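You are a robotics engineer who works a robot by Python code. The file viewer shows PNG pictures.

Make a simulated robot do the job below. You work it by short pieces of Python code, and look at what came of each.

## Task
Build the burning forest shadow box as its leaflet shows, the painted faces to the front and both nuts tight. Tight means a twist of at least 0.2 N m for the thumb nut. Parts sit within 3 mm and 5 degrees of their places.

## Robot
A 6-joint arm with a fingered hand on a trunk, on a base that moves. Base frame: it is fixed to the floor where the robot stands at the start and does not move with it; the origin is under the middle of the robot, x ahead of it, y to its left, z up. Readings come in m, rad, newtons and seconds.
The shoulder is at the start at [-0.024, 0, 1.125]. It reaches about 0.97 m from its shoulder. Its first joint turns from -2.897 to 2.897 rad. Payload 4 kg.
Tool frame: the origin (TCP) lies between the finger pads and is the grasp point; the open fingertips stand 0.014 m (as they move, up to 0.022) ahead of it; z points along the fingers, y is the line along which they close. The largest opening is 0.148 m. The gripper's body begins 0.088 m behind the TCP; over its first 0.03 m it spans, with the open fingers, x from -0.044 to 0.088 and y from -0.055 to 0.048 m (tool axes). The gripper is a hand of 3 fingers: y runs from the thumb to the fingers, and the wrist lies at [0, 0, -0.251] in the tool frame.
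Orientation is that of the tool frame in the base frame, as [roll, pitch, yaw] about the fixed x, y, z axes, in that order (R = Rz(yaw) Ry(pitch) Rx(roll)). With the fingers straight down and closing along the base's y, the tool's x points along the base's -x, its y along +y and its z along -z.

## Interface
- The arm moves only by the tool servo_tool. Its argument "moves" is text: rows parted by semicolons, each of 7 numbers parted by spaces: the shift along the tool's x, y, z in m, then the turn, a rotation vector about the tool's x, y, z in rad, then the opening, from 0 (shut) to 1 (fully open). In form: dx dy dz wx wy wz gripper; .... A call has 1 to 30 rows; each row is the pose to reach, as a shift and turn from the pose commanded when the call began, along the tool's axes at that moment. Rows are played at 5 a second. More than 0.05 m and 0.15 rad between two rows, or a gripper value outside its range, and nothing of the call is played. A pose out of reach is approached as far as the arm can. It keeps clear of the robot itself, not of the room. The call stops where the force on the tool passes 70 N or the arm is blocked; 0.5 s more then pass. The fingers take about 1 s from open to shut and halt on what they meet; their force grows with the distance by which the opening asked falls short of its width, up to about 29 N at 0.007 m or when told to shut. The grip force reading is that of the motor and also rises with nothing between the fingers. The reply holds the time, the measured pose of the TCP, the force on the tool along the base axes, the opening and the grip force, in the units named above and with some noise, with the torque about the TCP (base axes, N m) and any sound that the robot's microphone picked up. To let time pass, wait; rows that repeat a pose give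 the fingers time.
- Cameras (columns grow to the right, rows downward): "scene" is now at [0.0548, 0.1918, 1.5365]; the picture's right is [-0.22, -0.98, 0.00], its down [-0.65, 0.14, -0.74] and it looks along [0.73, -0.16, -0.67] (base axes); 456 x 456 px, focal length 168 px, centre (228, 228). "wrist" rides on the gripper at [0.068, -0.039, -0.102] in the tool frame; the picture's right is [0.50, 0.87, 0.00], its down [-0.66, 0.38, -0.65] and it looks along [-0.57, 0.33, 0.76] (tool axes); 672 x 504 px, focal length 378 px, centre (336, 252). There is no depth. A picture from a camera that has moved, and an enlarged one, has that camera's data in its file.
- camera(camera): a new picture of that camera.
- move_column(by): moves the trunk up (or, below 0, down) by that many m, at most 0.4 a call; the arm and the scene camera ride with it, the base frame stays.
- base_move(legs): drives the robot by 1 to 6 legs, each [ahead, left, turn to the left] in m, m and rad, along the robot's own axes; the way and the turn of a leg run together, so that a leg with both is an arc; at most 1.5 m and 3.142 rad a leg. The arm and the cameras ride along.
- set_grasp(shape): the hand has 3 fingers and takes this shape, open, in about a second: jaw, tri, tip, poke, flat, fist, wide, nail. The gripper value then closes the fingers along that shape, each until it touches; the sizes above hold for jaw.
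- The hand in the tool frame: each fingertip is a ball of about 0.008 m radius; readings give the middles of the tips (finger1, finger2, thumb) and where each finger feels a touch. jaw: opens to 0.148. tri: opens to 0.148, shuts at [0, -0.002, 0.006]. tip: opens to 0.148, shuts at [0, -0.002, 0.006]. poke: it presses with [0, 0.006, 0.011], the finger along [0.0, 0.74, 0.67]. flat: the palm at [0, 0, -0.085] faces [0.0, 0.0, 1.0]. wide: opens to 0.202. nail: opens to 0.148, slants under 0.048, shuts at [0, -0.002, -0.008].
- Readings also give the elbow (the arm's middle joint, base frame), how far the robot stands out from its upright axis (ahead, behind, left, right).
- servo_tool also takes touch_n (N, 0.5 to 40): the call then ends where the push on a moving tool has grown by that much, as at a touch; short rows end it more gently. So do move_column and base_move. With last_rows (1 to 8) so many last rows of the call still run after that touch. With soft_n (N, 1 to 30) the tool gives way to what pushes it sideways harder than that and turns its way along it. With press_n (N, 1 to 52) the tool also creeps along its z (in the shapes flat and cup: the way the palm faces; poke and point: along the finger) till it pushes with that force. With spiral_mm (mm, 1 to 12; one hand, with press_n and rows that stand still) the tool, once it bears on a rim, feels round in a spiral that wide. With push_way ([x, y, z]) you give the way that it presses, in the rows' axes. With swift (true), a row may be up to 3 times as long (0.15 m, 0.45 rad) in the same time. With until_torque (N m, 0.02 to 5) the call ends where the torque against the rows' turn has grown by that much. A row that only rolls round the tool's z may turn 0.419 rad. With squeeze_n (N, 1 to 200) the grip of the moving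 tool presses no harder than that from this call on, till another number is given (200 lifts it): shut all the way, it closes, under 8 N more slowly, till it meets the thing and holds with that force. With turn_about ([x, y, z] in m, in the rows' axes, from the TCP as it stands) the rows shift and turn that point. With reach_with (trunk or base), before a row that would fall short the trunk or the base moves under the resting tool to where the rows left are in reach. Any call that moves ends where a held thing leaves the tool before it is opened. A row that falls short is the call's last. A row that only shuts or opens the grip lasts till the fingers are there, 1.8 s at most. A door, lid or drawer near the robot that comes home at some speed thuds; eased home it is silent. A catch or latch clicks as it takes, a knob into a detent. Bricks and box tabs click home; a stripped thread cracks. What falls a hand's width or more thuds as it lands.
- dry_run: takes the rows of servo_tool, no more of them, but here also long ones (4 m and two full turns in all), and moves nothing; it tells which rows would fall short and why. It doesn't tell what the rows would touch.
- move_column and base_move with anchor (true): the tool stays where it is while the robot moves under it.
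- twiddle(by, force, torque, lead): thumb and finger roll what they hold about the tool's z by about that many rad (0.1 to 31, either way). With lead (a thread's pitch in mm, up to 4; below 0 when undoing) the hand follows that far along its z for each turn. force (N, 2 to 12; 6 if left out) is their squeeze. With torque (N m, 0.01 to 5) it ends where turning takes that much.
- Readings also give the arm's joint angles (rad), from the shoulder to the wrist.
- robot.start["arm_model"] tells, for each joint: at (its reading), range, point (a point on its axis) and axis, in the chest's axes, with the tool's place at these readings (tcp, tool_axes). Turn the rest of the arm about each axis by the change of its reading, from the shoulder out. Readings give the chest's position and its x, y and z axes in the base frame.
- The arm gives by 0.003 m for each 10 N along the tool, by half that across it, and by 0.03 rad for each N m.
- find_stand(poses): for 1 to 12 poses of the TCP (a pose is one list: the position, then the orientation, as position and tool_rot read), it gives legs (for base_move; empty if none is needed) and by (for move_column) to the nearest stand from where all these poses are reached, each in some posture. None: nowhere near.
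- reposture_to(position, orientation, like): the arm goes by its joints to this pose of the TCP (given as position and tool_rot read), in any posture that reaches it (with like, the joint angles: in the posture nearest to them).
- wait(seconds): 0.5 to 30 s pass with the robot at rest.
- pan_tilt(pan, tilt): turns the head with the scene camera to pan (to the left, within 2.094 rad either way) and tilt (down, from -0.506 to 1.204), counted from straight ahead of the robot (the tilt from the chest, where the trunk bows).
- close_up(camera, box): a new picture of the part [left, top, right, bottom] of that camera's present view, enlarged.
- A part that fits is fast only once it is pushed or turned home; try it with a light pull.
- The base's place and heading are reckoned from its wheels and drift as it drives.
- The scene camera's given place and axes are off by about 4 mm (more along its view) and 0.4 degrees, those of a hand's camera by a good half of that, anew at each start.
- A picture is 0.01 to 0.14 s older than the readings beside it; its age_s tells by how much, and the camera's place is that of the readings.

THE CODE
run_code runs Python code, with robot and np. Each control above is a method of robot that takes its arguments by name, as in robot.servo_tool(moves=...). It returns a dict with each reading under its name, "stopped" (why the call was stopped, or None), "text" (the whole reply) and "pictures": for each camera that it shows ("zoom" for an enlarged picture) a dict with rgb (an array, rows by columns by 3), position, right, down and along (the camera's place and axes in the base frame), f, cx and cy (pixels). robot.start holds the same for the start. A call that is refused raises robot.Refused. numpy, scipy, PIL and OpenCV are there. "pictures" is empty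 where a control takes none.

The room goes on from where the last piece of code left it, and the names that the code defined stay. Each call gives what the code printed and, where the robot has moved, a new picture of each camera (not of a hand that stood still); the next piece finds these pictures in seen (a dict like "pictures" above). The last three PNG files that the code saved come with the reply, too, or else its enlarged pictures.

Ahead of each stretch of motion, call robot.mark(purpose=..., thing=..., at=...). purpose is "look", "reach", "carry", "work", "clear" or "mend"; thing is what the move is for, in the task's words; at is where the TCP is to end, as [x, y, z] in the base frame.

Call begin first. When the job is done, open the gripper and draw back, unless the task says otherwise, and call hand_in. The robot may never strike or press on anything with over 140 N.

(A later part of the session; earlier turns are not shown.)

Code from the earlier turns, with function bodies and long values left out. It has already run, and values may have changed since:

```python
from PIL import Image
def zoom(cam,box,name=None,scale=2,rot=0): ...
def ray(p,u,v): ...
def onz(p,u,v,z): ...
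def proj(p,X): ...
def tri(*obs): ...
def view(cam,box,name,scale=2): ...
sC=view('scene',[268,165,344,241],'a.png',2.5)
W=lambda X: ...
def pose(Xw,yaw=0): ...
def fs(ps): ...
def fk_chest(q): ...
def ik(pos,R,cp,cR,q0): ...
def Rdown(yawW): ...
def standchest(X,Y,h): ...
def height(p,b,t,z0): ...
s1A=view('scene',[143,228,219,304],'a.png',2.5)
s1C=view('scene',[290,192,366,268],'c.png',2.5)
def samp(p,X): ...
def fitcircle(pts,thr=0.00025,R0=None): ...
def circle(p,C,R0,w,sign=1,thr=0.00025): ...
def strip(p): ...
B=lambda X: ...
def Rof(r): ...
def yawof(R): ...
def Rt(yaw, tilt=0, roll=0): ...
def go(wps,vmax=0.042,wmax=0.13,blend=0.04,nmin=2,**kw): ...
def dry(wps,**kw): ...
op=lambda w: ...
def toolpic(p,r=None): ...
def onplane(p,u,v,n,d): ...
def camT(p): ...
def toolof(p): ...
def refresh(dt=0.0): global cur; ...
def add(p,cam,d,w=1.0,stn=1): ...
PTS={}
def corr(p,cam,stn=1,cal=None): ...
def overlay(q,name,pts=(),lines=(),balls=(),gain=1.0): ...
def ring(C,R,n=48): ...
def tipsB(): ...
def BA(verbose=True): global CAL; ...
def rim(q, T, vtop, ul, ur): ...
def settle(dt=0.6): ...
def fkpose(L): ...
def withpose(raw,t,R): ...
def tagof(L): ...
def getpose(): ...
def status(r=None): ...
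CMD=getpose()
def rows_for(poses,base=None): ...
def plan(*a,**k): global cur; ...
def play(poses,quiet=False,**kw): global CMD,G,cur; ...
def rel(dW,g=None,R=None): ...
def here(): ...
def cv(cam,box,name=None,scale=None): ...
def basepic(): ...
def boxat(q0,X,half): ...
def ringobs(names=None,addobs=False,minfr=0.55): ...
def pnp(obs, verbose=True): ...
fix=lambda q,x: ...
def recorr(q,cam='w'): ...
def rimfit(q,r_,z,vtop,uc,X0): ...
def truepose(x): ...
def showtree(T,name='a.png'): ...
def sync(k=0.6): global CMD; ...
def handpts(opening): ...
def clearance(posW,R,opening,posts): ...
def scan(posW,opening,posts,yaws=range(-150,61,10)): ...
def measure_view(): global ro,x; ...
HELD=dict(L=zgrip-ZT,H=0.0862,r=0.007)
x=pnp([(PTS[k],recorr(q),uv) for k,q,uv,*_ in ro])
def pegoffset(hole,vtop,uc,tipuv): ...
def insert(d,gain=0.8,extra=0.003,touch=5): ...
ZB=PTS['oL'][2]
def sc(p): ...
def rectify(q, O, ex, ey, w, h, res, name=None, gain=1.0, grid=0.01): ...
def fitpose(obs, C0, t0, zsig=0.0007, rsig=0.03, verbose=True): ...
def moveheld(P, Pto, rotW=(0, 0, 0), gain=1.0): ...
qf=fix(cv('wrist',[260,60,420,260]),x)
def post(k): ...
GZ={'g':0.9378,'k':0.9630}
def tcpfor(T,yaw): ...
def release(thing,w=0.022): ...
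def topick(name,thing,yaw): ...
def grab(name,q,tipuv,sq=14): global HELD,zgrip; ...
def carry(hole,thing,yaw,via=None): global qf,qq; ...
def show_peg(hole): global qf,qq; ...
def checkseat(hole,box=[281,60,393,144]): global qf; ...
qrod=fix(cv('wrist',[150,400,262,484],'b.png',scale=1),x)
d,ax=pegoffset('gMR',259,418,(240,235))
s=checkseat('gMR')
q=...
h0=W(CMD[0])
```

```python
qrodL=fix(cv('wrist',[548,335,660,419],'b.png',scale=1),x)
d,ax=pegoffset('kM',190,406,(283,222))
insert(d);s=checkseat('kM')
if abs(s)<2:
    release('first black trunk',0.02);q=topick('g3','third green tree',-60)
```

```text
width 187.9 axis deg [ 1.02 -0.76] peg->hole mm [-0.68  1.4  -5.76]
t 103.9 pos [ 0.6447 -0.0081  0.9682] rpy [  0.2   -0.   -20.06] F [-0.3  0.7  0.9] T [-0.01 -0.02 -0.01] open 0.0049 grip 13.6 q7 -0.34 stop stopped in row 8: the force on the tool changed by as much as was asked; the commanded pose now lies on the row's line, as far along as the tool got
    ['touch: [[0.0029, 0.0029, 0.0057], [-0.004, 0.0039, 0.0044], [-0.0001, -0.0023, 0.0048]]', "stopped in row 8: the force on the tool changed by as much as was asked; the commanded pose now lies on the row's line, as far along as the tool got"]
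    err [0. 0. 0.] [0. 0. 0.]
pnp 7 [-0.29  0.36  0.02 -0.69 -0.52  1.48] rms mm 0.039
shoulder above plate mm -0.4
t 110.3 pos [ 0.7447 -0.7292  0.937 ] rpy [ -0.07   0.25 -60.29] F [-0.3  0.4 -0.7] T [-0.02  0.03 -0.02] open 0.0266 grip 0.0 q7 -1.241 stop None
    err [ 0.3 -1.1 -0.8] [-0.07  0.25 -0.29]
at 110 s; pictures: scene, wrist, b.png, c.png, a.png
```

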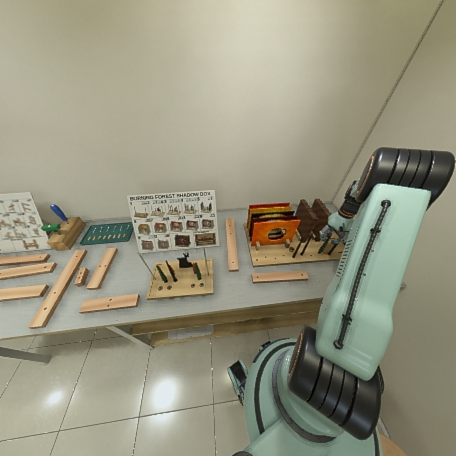

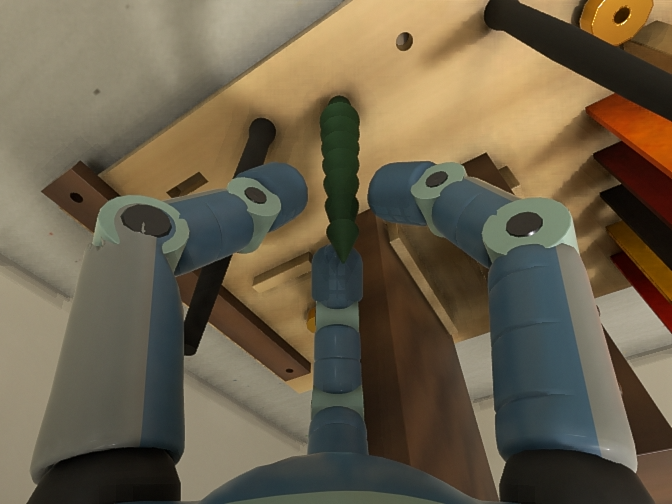

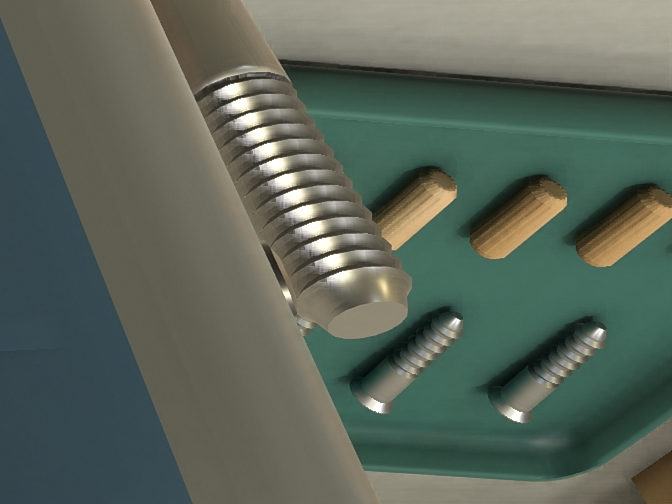

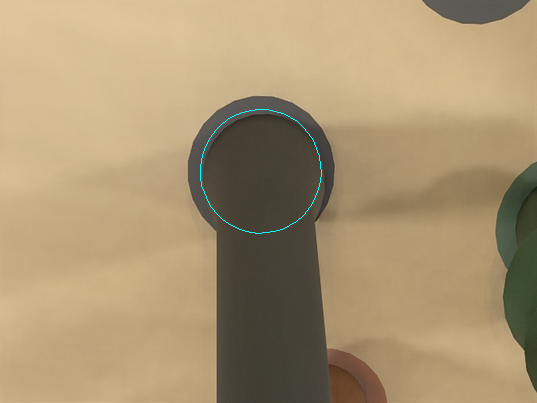

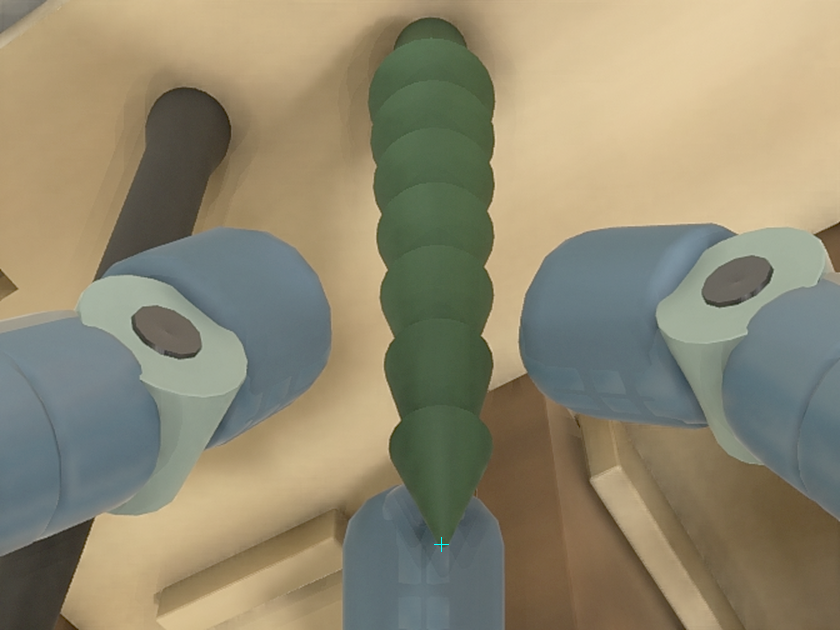

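```python
print('rodL top',W(onz(qrodL,368,319,1.0245)),'rodR top',W(onz(qrod,334,354,1.0245)))
qb1=cv('wrist',[30,155,142,239],'b1.bmp',scale=1);qb2=cv('wrist',[234,328,346,412],'b2.bmp',scale=1)
Image.fromarray(np.hstack([(255*(qq_['rgb']/255.)**(1/1.6)).astype(np.uint8) for qq_ in (qb1,qb2)])).save('c.png')
grab('g3',q,(442,541));HELD['r']=0.0068
h0=W(CMD[0])
carry('gF','third green tree',-87,via=[([h0[0],h0[1],1.04],CMD[1],None),([0.66,-0.58,1.115],None,None),([0.605,-0.2,1.125],None,None)])
```

```text
rodL top [0.6626 0.0848 1.0245] rodR top [ 0.6657 -0.1574  1.0245]
centre by [-0.5  1.   0.5]
t 111.8 pos [ 0.7441 -0.7273  0.9386] rpy [ -0.03   0.15 -60.19] F [-0.5 -0.2 -0.3] T [ 0.01 -0.03 -0.01] open 0.0107 grip 13.8 q7 -1.241 stop None
    ['touch: [[0.0063, 0.0031, 0.0048], [-0.004, 0.0037, 0.0053], [0.0006, -0.0068, 0.0048]]']
    err [ 0.2 -0.2  0.3] [-0.03  0.15 -0.19]
{'L': np.float64(0.12099264125604103), 'H': np.float64(0.13360000000000005), 'r': 0.007}
t 117.5 pos [ 0.6145 -0.1254  0.9632] rpy [ -0.26  -0.12 -87.1 ] F [-0.  -0.5  0.2] T [-0.02 -0.01  0.02] open 0.0107 grip 13.3 q7 0.695 stop None
    ['touch: [[0.0068, 0.0041, 0.0043], [-0.0039, 0.0036, 0.0048], [0.0006, -0.0049, 0.0053]]']
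    err [-0.6  1.3 -0.4] [-0.26 -0.12 -0.1 ]
pnp 4 [ 0.29  0.44  0.79 -0.5  -0.16  0.52] rms mm 0.029
at 117 s; pictures: scene, wrist, c.png, a.png, b.png
```

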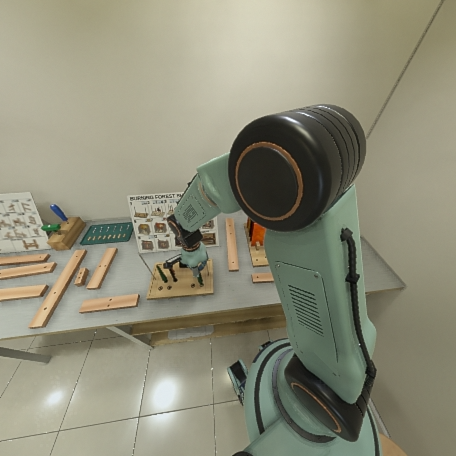

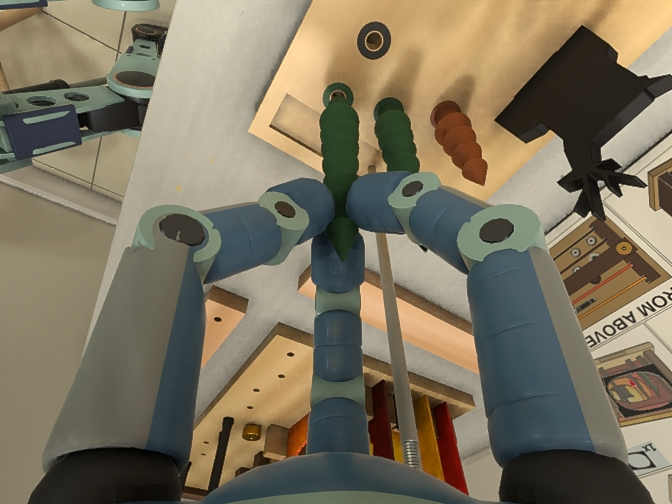

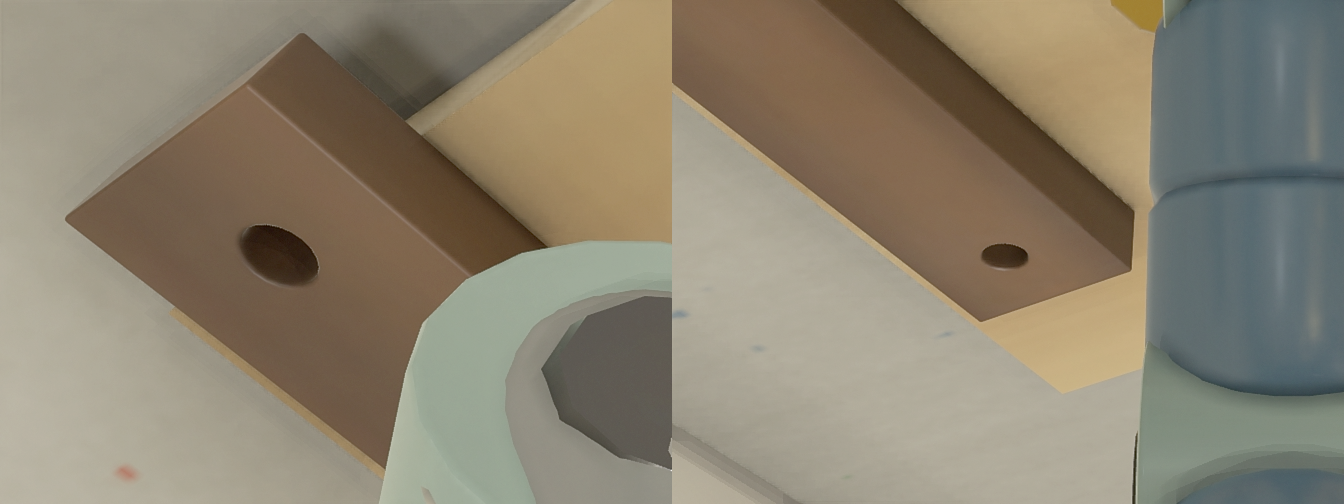

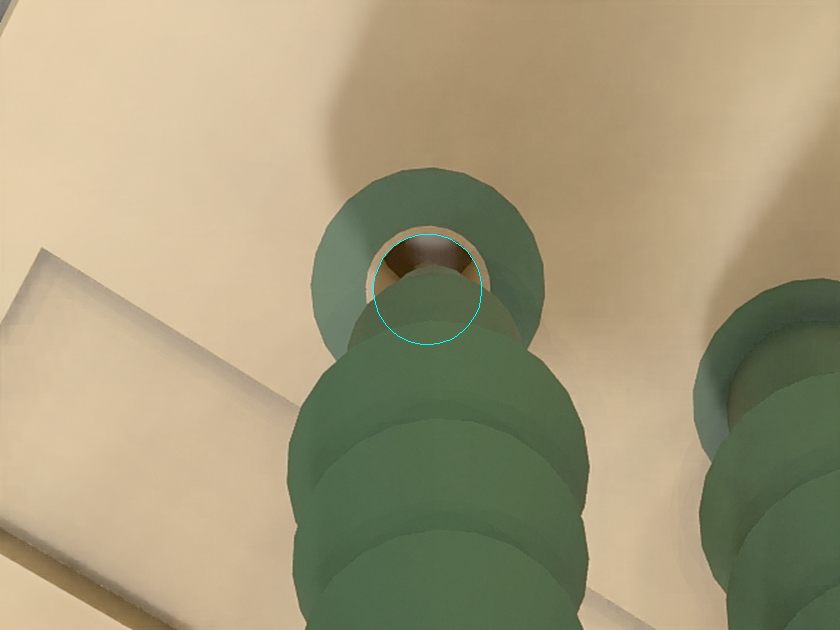

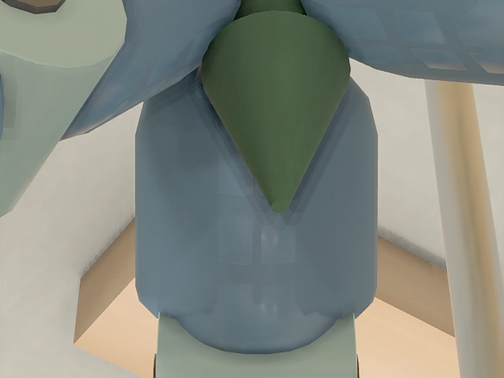

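```python
add(qb1['raw'],'w',dict(bar1=(278,255)),0.3);add(qb2['raw'],'w',dict(bar2=(333,256)),0.3)
add(strip(dict(s1C,**{k:s1A[k] for k in('position','right','down','along')})),'s',dict(bar1=(1011,956),bar2=(637,458),w1h=(274,246)),0.4);add(sC,'s',dict(bar1=(802,605),w1h=(253,231),w2h=(382,194)),0.3,0)
d,ax=pegoffset('gF',266,435,(278,207))
insert(d);s=checkseat('gF')
if abs(s)<2:
    release('third green tree',0.02);q=topick('k2','second black trunk',-40)
```

```text
width 173.6 axis deg [-0.35 -0.13] peg->hole mm [ 0.19 -1.11 -5.3 ]
t 119.9 pos [ 0.6149 -0.1276  0.945 ] rpy [ -0.14  -0.08 -87.04] F [ 1.2 -0.1  2. ] T [0.01 0.02 0.02] open 0.0111 grip 14.1 q7 0.693 stop stopped in row 8: the force on the tool changed by as much as was asked; the commanded pose now lies on the row's line, as far along as the tool got
    ['touch: [[0.0068, 0.0036, 0.0049], [-0.0048, 0.0034, 0.0047], [0.0004, -0.0049, 0.0051]]', "stopped in row 8: the force on the tool changed by as much as was asked; the commanded pose now lies on the row's line, as far along as the tool got"]
    err [0. 0. 0.] [0. 0. 0.]
pnp 4 [-0.21  0.21  0.46 -0.29 -0.79  0.78] rms mm 0.016
shoulder above plate mm -0.9
t 125.2 pos [ 0.7298 -0.5857  0.9635] rpy [  0.13  -0.26 -39.87] F [-0.1 -0.3 -0.3] T [0.02 0.03 0.04] open 0.0249 grip 0.1 q7 -1.382 stop None
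    err [ 1.1 -0.   2. ] [ 0.13 -0.26  0.13]
at 125 s; pictures: scene, wrist, c.png, a.png
```

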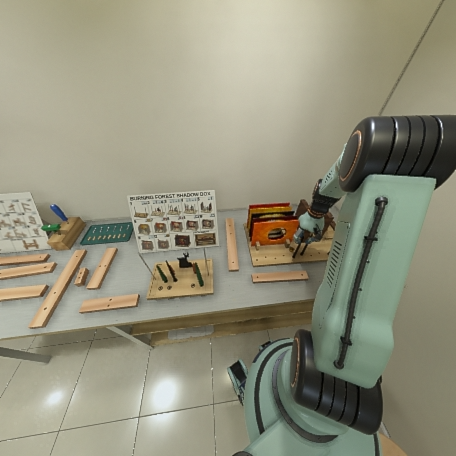

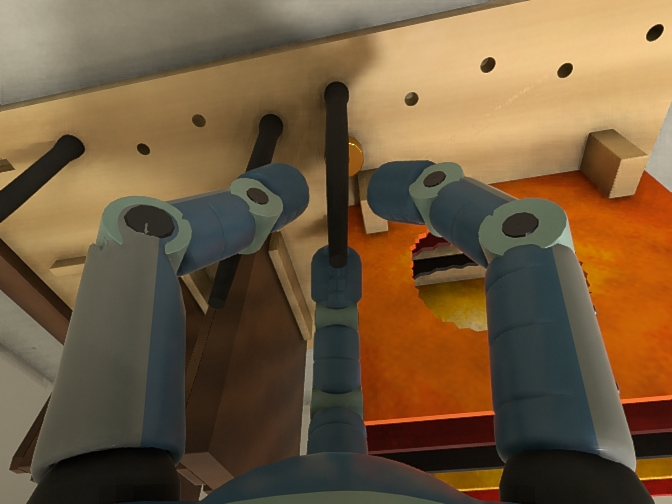

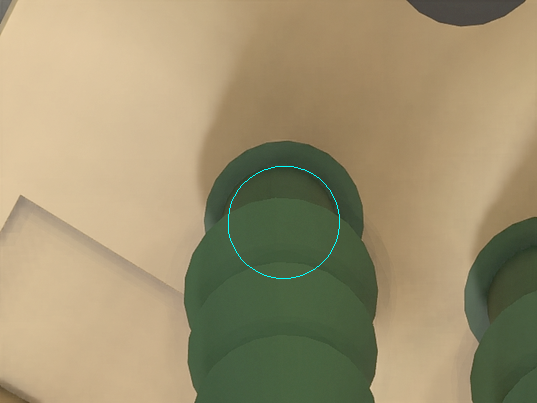

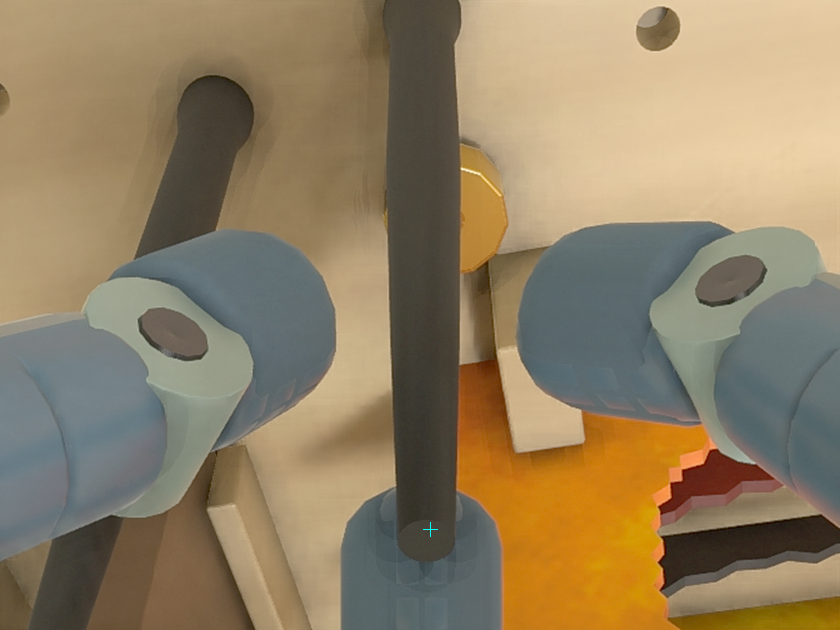

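```python
grab('k2',q,(427,541));HELD['r']=0.008
h0=W(CMD[0])
carry('kF3','second black trunk',-40,via=[([h0[0],h0[1],1.03],CMD[1],None),([0.665,-0.42,1.125],None,None),([0.612,-0.2,1.15],None,None)])
```

```text
centre by [ 0.2 -0.5 -1.2]
t 126.9 pos [ 0.7304 -0.586   0.9613] rpy [  0.21  -0.37 -39.98] F [-0.1 -0.2  0.1] T [ 0.    0.   -0.01] open 0.0056 grip 14.3 q7 -1.382 stop None
    ['touch: [[0.0042, 0.0025, 0.0049], [-0.0042, 0.0023, 0.005], [0.0001, -0.003, 0.0049]]']
    err [1.6 0.1 1. ] [ 0.21 -0.37  0.02]
{'L': np.float64(0.14367455308166677), 'H': np.float64(0.15800000000000003), 'r': 0.0085}
t 131.8 pos [ 0.6159 -0.0878  0.987 ] rpy [  0.14   0.01 -39.86] F [ 0.7 -0.7 -1.1] T [ 0.01 -0.   -0.02] open 0.0054 grip 14.0 q7 -0.063 stop None
    ['touch: [[0.0029, 0.0024, 0.0055], [-0.0044, 0.0022, 0.0041], [-0.0001, -0.0027, 0.0051]]']
    err [1.  1.4 0.7] [0.14 0.01 0.14]
pnp 7 [-0.29  0.35  0.29  0.18 -1.16  1.97] rms mm 0.041
at 132 s; pictures: scene, wrist, a.png, b.png
```

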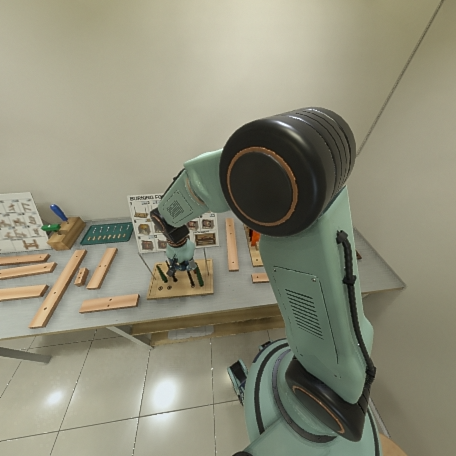

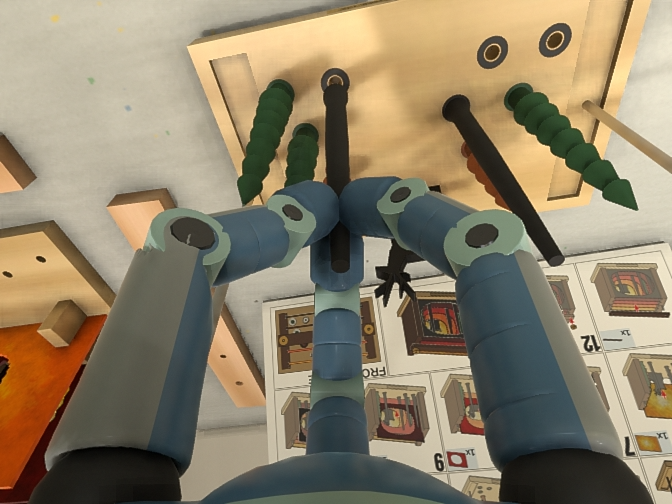

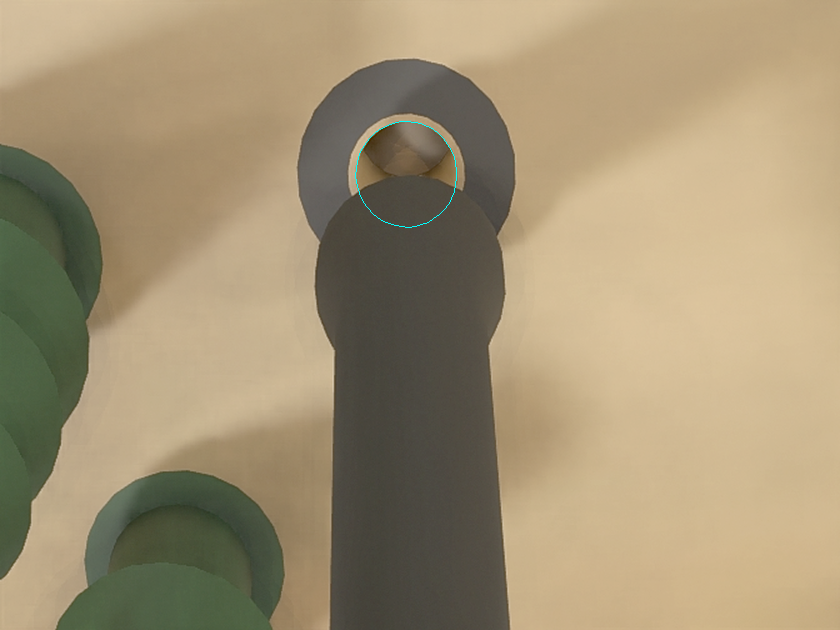

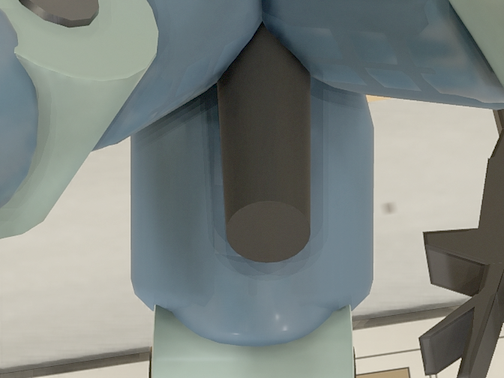

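```python
d,ax=pegoffset('kF3',175,410,(268,232))
insert(d);s=checkseat('kF3')
if abs(s)<2:
    release('second black trunk',0.018);q=topick('k3','third black trunk',-32)
```

```text
width 188.9 axis deg [ 0.14 -0.4 ] peg->hole mm [-2.27  0.26 -6.65]
t 133.7 pos [ 0.6137 -0.0885  0.9678] rpy [  0.34  -0.01 -39.95] F [-0.2 -0.4  5.1] T [-0.03 -0.01 -0.01] open 0.0056 grip 14.1 q7 -0.056 stop None
    ['touch: [[0.0032, 0.0018, 0.0057], [-0.0039, 0.0039, 0.005], [0.0004, -0.0028, 0.0047]]']
    err [0.7 0.5 3.1] [ 0.34 -0.01  0.05]
pnp 7 [-0.72 -0.59  0.57  0.5  -1.24 -0.13] rms mm 0.025
shoulder above plate mm -1.4
t 139.4 pos [ 0.7428 -0.6325  0.9606] rpy [ -0.02  -0.06 -31.74] F [0.6 0.4 0.2] T [0.   0.   0.02] open 0.0245 grip 0.1 q7 -1.592 stop None
    err [ 1.4 -0.1 -0.9] [-0.02 -0.06  0.26]
at 139 s; pictures: scene, wrist, c.png, a.png
```

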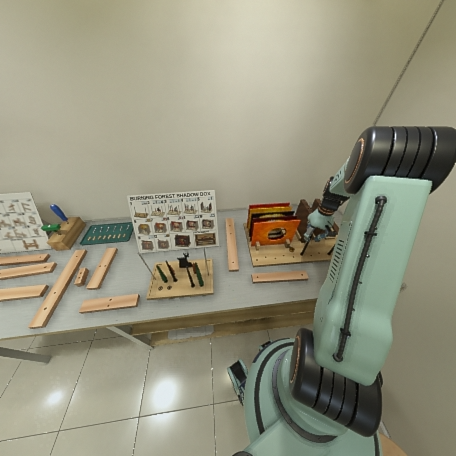

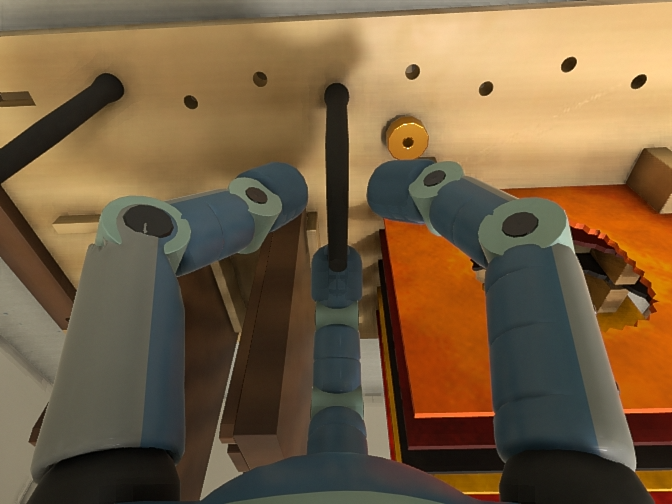

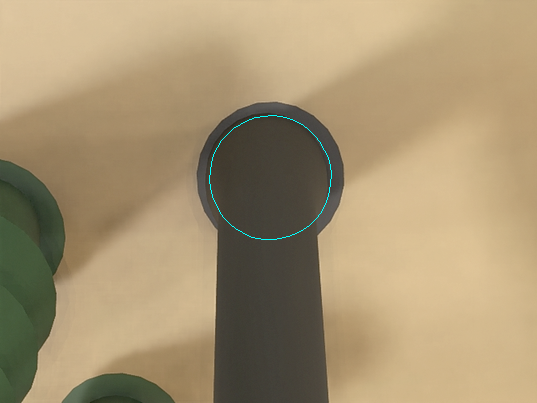

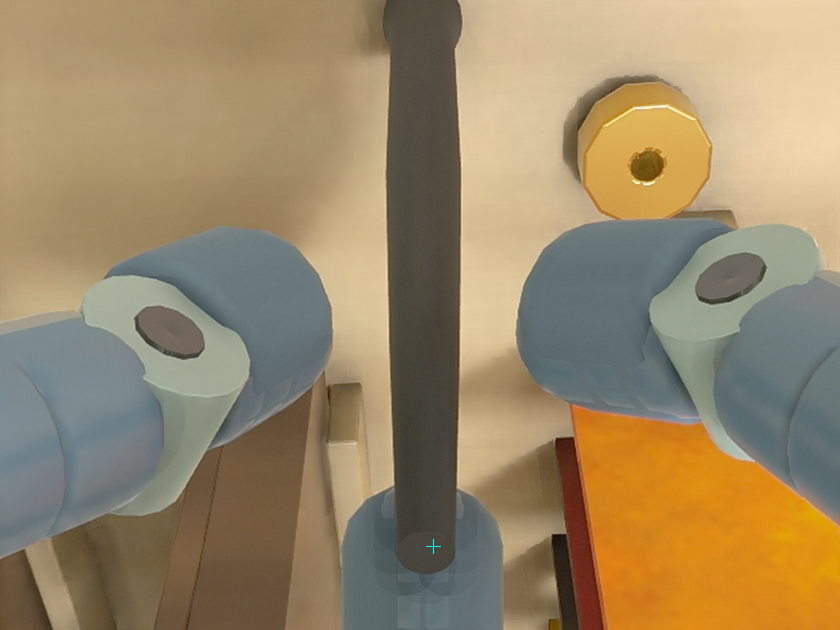

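```python
add(q['raw'],'w',dict(nut1=(647,164)),0.3)
qwall=cv('wrist',[200,396,312,480],'b1.bmp',scale=1);qpan=cv('wrist',[370,390,482,474],'b2.bmp',scale=1)
def side(name,*qs,gain=1.6): Image.fromarray(np.hstack([(255*(qq_['rgb']/255.)**(1/gain)).astype(np.uint8) for qq_ in qs])).save(name)
side('c.png',qwall,qpan)
grab('k3',q,(426,553));HELD['r']=0.008
h0=W(CMD[0])
carry('kF2','third black trunk',-30,via=[([h0[0],h0[1],1.03],CMD[1],None),([0.665,-0.45,1.125],None,None),([0.61,-0.2,1.155],None,None)])
```

```text
centre by [-0.4 -0.5  0.5]
t 141.5 pos [ 0.7431 -0.6325  0.9617] rpy [ -0.01  -0.18 -31.84] F [0.  0.1 0.1] T [-0.   -0.01  0.  ] open 0.0044 grip 13.9 q7 -1.59 stop None
    ['touch: [[0.0019, 0.0007, 0.006], [-0.004, 0.0018, 0.0046], [-0.0007, -0.0036, 0.0044]]']
    err [ 2.1  0.4 -0.4] [-0.01 -0.18  0.16]
{'L': np.float64(0.1440895232919106), 'H': np.float64(0.15800000000000003), 'r': 0.0085}
t 147.1 pos [0.6142 0.0121 0.9855] rpy [ -0.    -0.03 -29.99] F [ 0.5 -0.5 -0.9] T [0.01 0.02 0.  ] open 0.0045 grip 13.5 q7 -0.089 stop None
    ['touch: [[0.0003, 0.0015, 0.0051], [-0.0054, 0.0017, 0.0052], [-0.0014, -0.0045, 0.0055]]']
    err [ 0.2 -0.5 -1.2] [-0.   -0.03  0.01]
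pnp 7 [-0.12 -0.08  0.51 -0.01 -0.23  0.73] rms mm 0.022
at 147 s; pictures: scene, wrist, c.png, a.png, b.png
```

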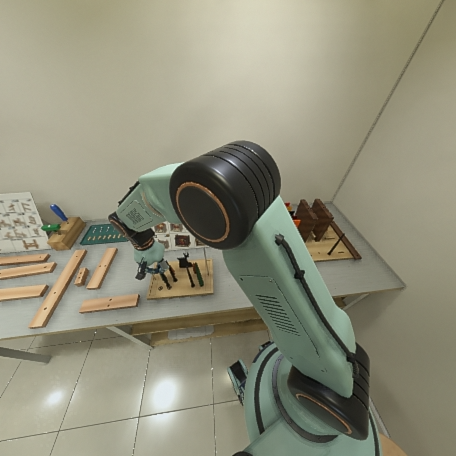

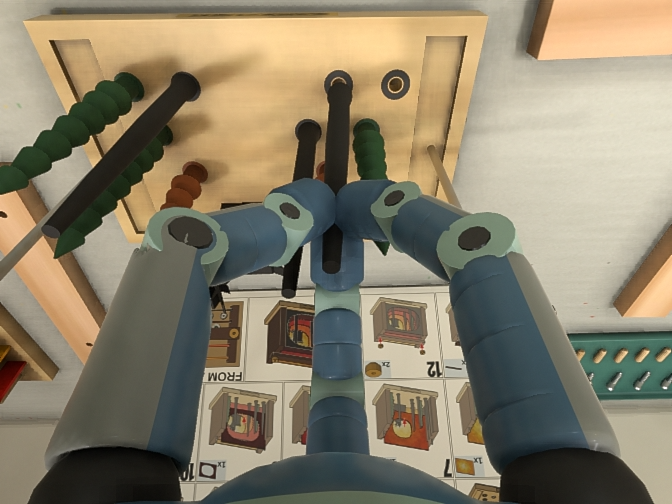

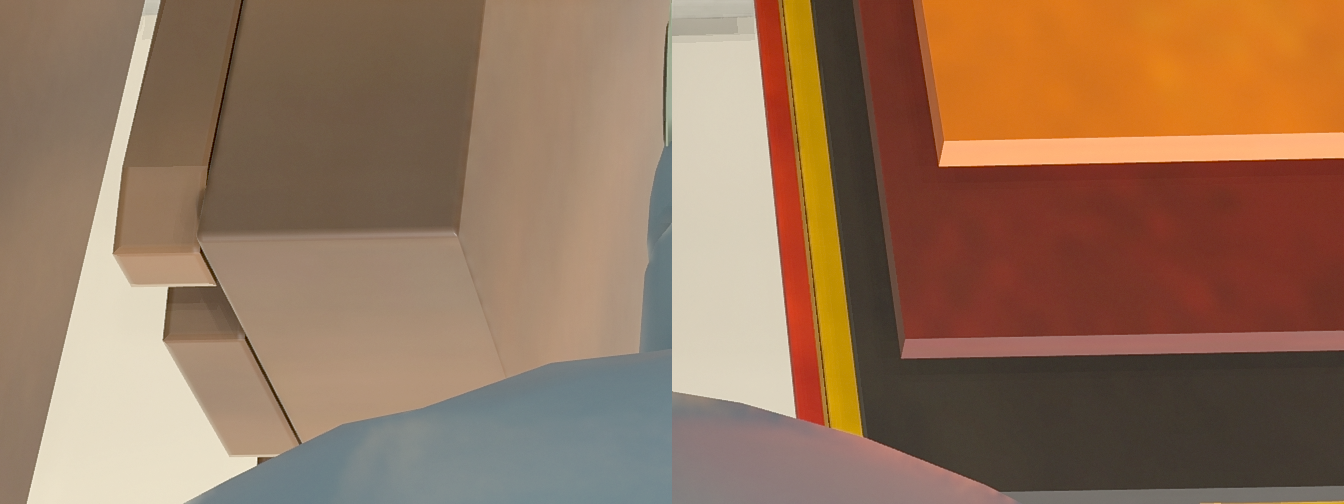

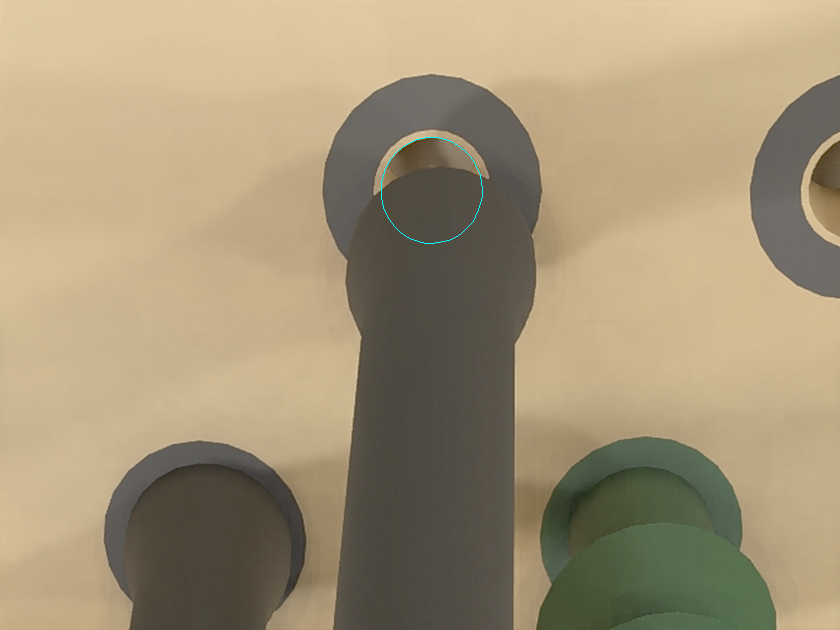

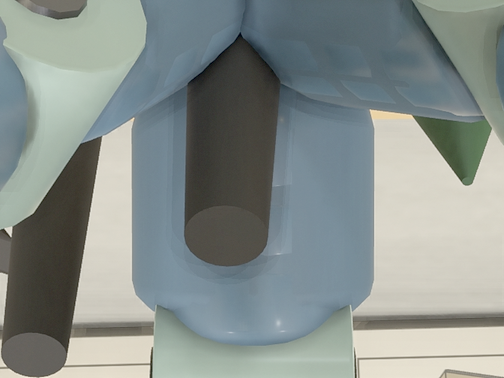

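```python
qc1=fix(cv('wrist',[4,0,116,84],'b1.bmp',scale=1),x);qc2=fix(cv('wrist',[400,0,512,84],'b2.bmp',scale=1),x);side('b.png',qc1,qc2,gain=1)
d,ax=pegoffset('kF2',167,441,(226,236))
insert(d);s=checkseat('kF2')
if abs(s)<2:
    release('third black trunk',0.018);q=topick('k4','fourth black trunk',-32)
```

```text
width 188.9 axis deg [-0.29  1.52] peg->hole mm [-0.89 -0.96 -4.32]
t 149.0 pos [0.6142 0.0124 0.968 ] rpy [  0.07  -0.01 -30.  ] F [0.2 0.1 2.5] T [-0.01  0.01 -0.01] open 0.0045 grip 14.0 q7 -0.087 stop None
    ['touch: [[0.0012, 0.0006, 0.005], [-0.0049, 0.0005, 0.0052], [-0.0014, -0.0046, 0.0047]]']
    err [0.9 0.6 0.6] [ 0.07 -0.01 -0.  ]
pnp 8 [ 0.2   0.09  0.32 -0.08 -0.9   0.18] rms mm 0.075
shoulder above plate mm -0.9
t 155.3 pos [ 0.7333 -0.7744  0.9613] rpy [ -0.1   -0.28 -31.77] F [ 0.6 -0.2 -0.7] T [-0.02  0.01  0.  ] open 0.0272 grip 0.1 q7 -1.805 stop None
    err [ 1.3  0.  -0.2] [-0.1  -0.28  0.23]
at 155 s; pictures: scene, wrist, b.png, c.png, a.png
```

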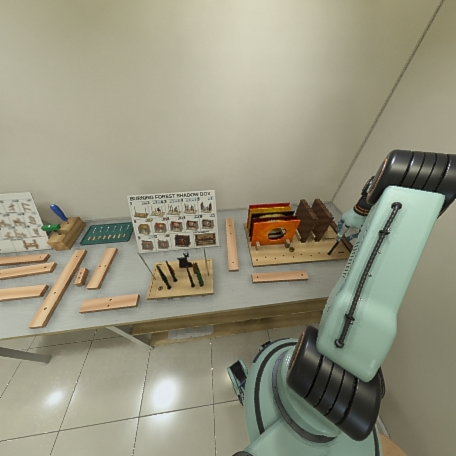

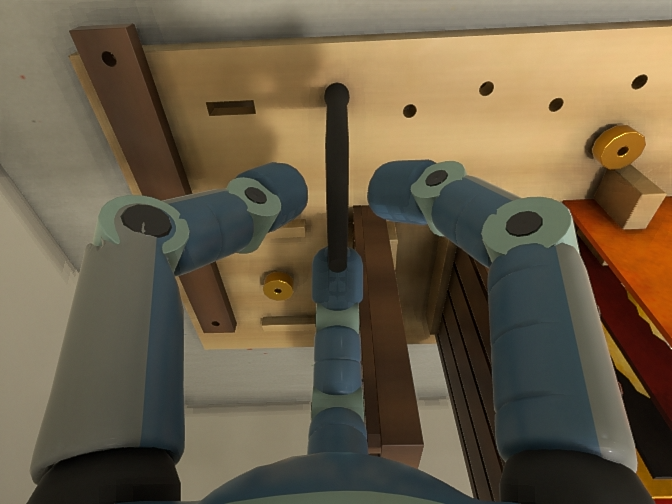

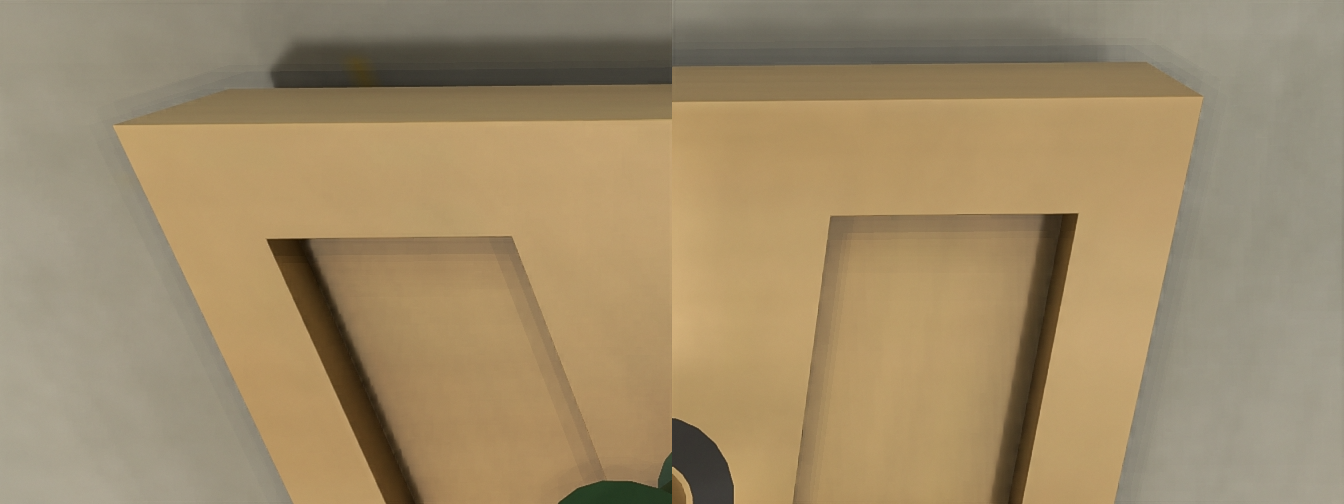

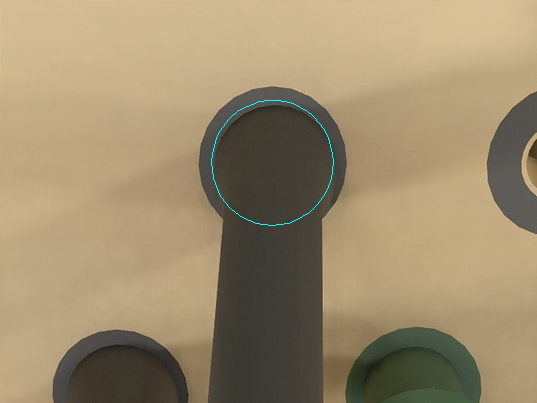

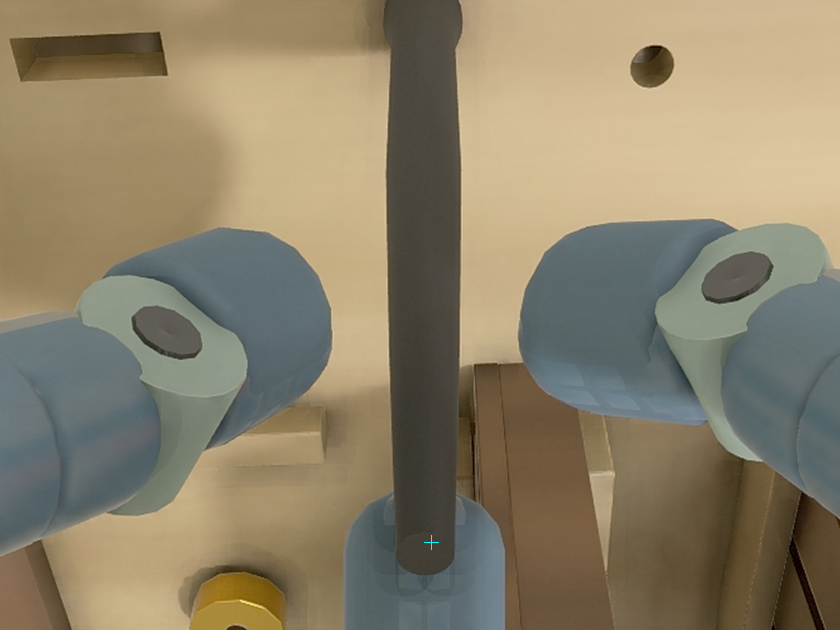

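```python
PL=dict(cFR=W(onz(qc1,114,125,ZB)),pRo=W(onz(qc1,267,239,ZB)),pRi=W(onz(qc1,513,236,ZB)),pLi=W(onz(qc2,831-672,216,ZB)),pLo=W(onz(qc2,1078-672,213,ZB)),cFL=W(onz(qc2,1203-672,97,ZB)));print(PL)
qz=[cv('wrist',b,scale=0.66) for b in ([55,10,167,94],[190,265,302,349],[340,400,452,484],[560,108,672,192])];side('c.png',*qz[:3])
qk4=q
grab('k4',q,(425,554));HELD['r']=0.008
h0=W(CMD[0])
carry('kF1','fourth black trunk',-31,via=[([h0[0],h0[1],1.0],CMD[1],None),([0.66,-0.58,1.10],None,None),([0.605,-0.2,1.155],None,None)])
```

```text
{'cFR': array([ 0.5772, -0.1767,  0.8246]), 'pRo': array([ 0.5874, -0.1665,  0.8246]), 'pRi': array([ 0.5871, -0.141 ,  0.8246]), 'pLi': array([0.5852, 0.0671, 0.8246]), 'pLo': array([0.585 , 0.0924, 0.8246]), 'cFL': array([0.5747, 0.1025, 0.8246])}
centre by [ 0.1 -0.5  0.1]
t 157.6 pos [ 0.7326 -0.7738  0.9608] rpy [ -0.08  -0.17 -31.78] F [-0.9  0.1 -0.5] T [-0.02 -0.03 -0.01] open 0.0047 grip 13.8 q7 -1.805 stop None
    ['touch: [[0.0039, 0.0028, 0.0045], [-0.003, 0.0016, 0.0063], [0.0007, -0.0036, 0.0055]]']
    err [ 0.4  1.2 -0.8] [-0.08 -0.17  0.22]
{'L': np.float64(0.1431780783882739), 'H': np.float64(0.15800000000000003), 'r': 0.0085}
t 164.1 pos [0.6154 0.0507 0.9855] rpy [  0.11  -0.06 -30.93] F [-0.4 -0.2  0.6] T [-0.01  0.01  0.03] open 0.0045 grip 13.7 q7 -0.033 stop None
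    ['touch: [[0.0039, 0.0017, 0.0045], [-0.003, 0.0018, 0.0064], [0.0007, -0.0028, 0.0049]]']
    err [ 1.8  0.  -0.4] [ 0.11 -0.06  0.07]
pnp 8 [-0.51 -0.17  0.37 -0.25 -0.59 -1.09] rms mm 0.042
at 164 s; pictures: scene, wrist, c.png, a.png, b.png
```

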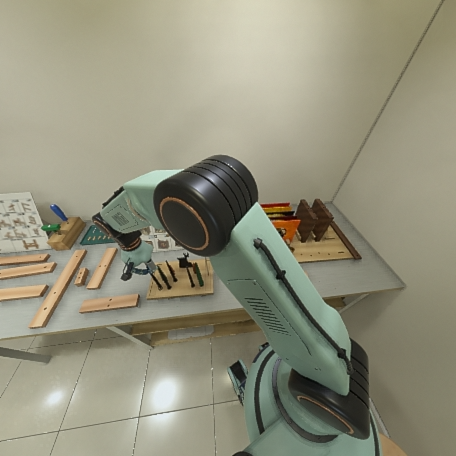

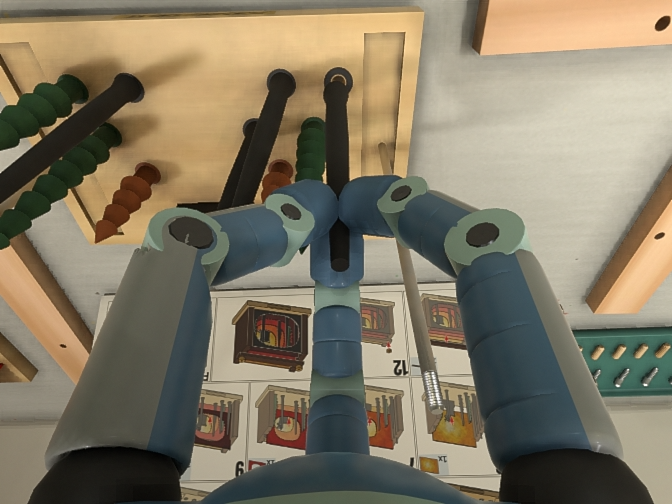

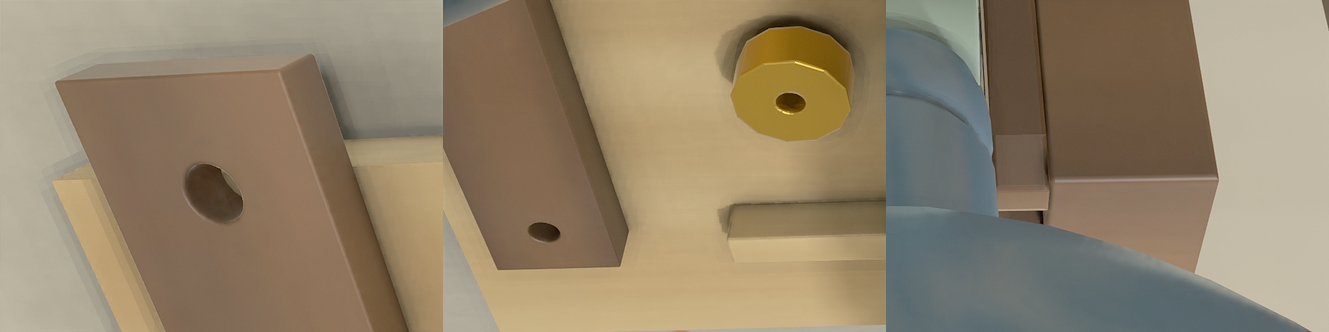

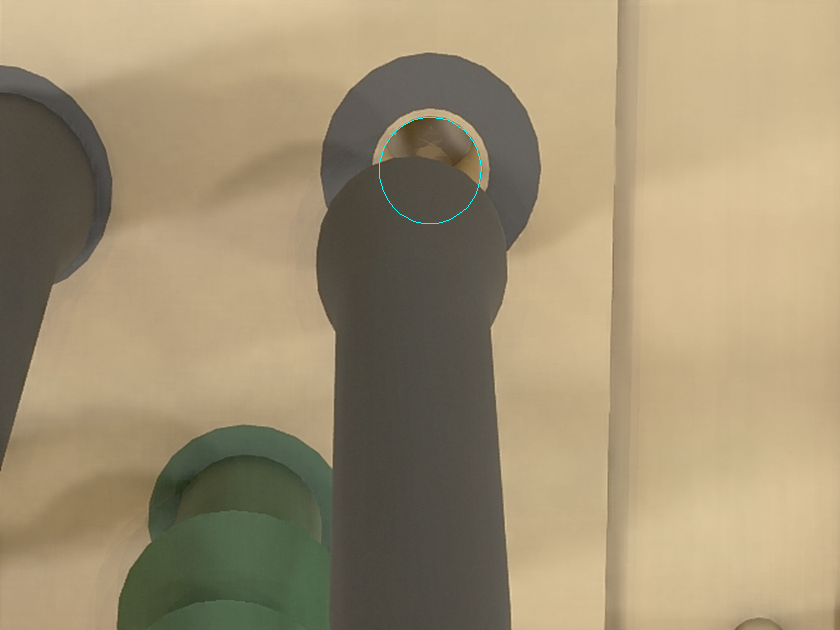

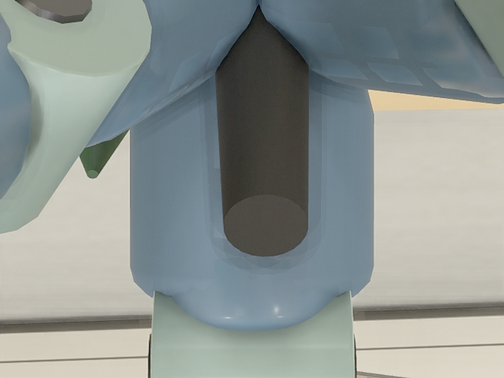

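```python
qrodL2=fix(cv('wrist',[378,360,490,444],'b.png',scale=1),x)
add(qz[0]['raw'],'w',dict(bar1=(213,192)),0.5);add(qz[1]['raw'],'w',dict(bar2=(544-443,232),nut2=(790-443,102)),0.5)
d,ax=pegoffset('kF1',156,412,(266,226))
insert(d);s=checkseat('kF1')
sW=cv('scene',[290,192,366,268],'a.png',scale=2)
```

```text
width 190.0 axis deg [ 0.05 -0.41] peg->hole mm [-1.46  1.79 -5.24]
t 165.9 pos [0.6128 0.0519 0.9669] rpy [  0.09  -0.11 -30.86] F [ 0.8 -0.5  2.7] T [ 0.01 -0.02  0.01] open 0.0046 grip 13.8 q7 -0.026 stop None
    ['touch: [[0.0041, 0.0014, 0.0046], [-0.0025, 0.0021, 0.0061], [0.0001, -0.003, 0.005]]']
    err [ 0.4 -0.2  1.3] [ 0.09 -0.11  0.14]
pnp 8 [ 0.07  0.15  0.08 -0.04 -0.51  0.57] rms mm 0.026
shoulder above plate mm -0.9
at 166 s; pictures: scene, wrist, b.png, c.png, a.png
```

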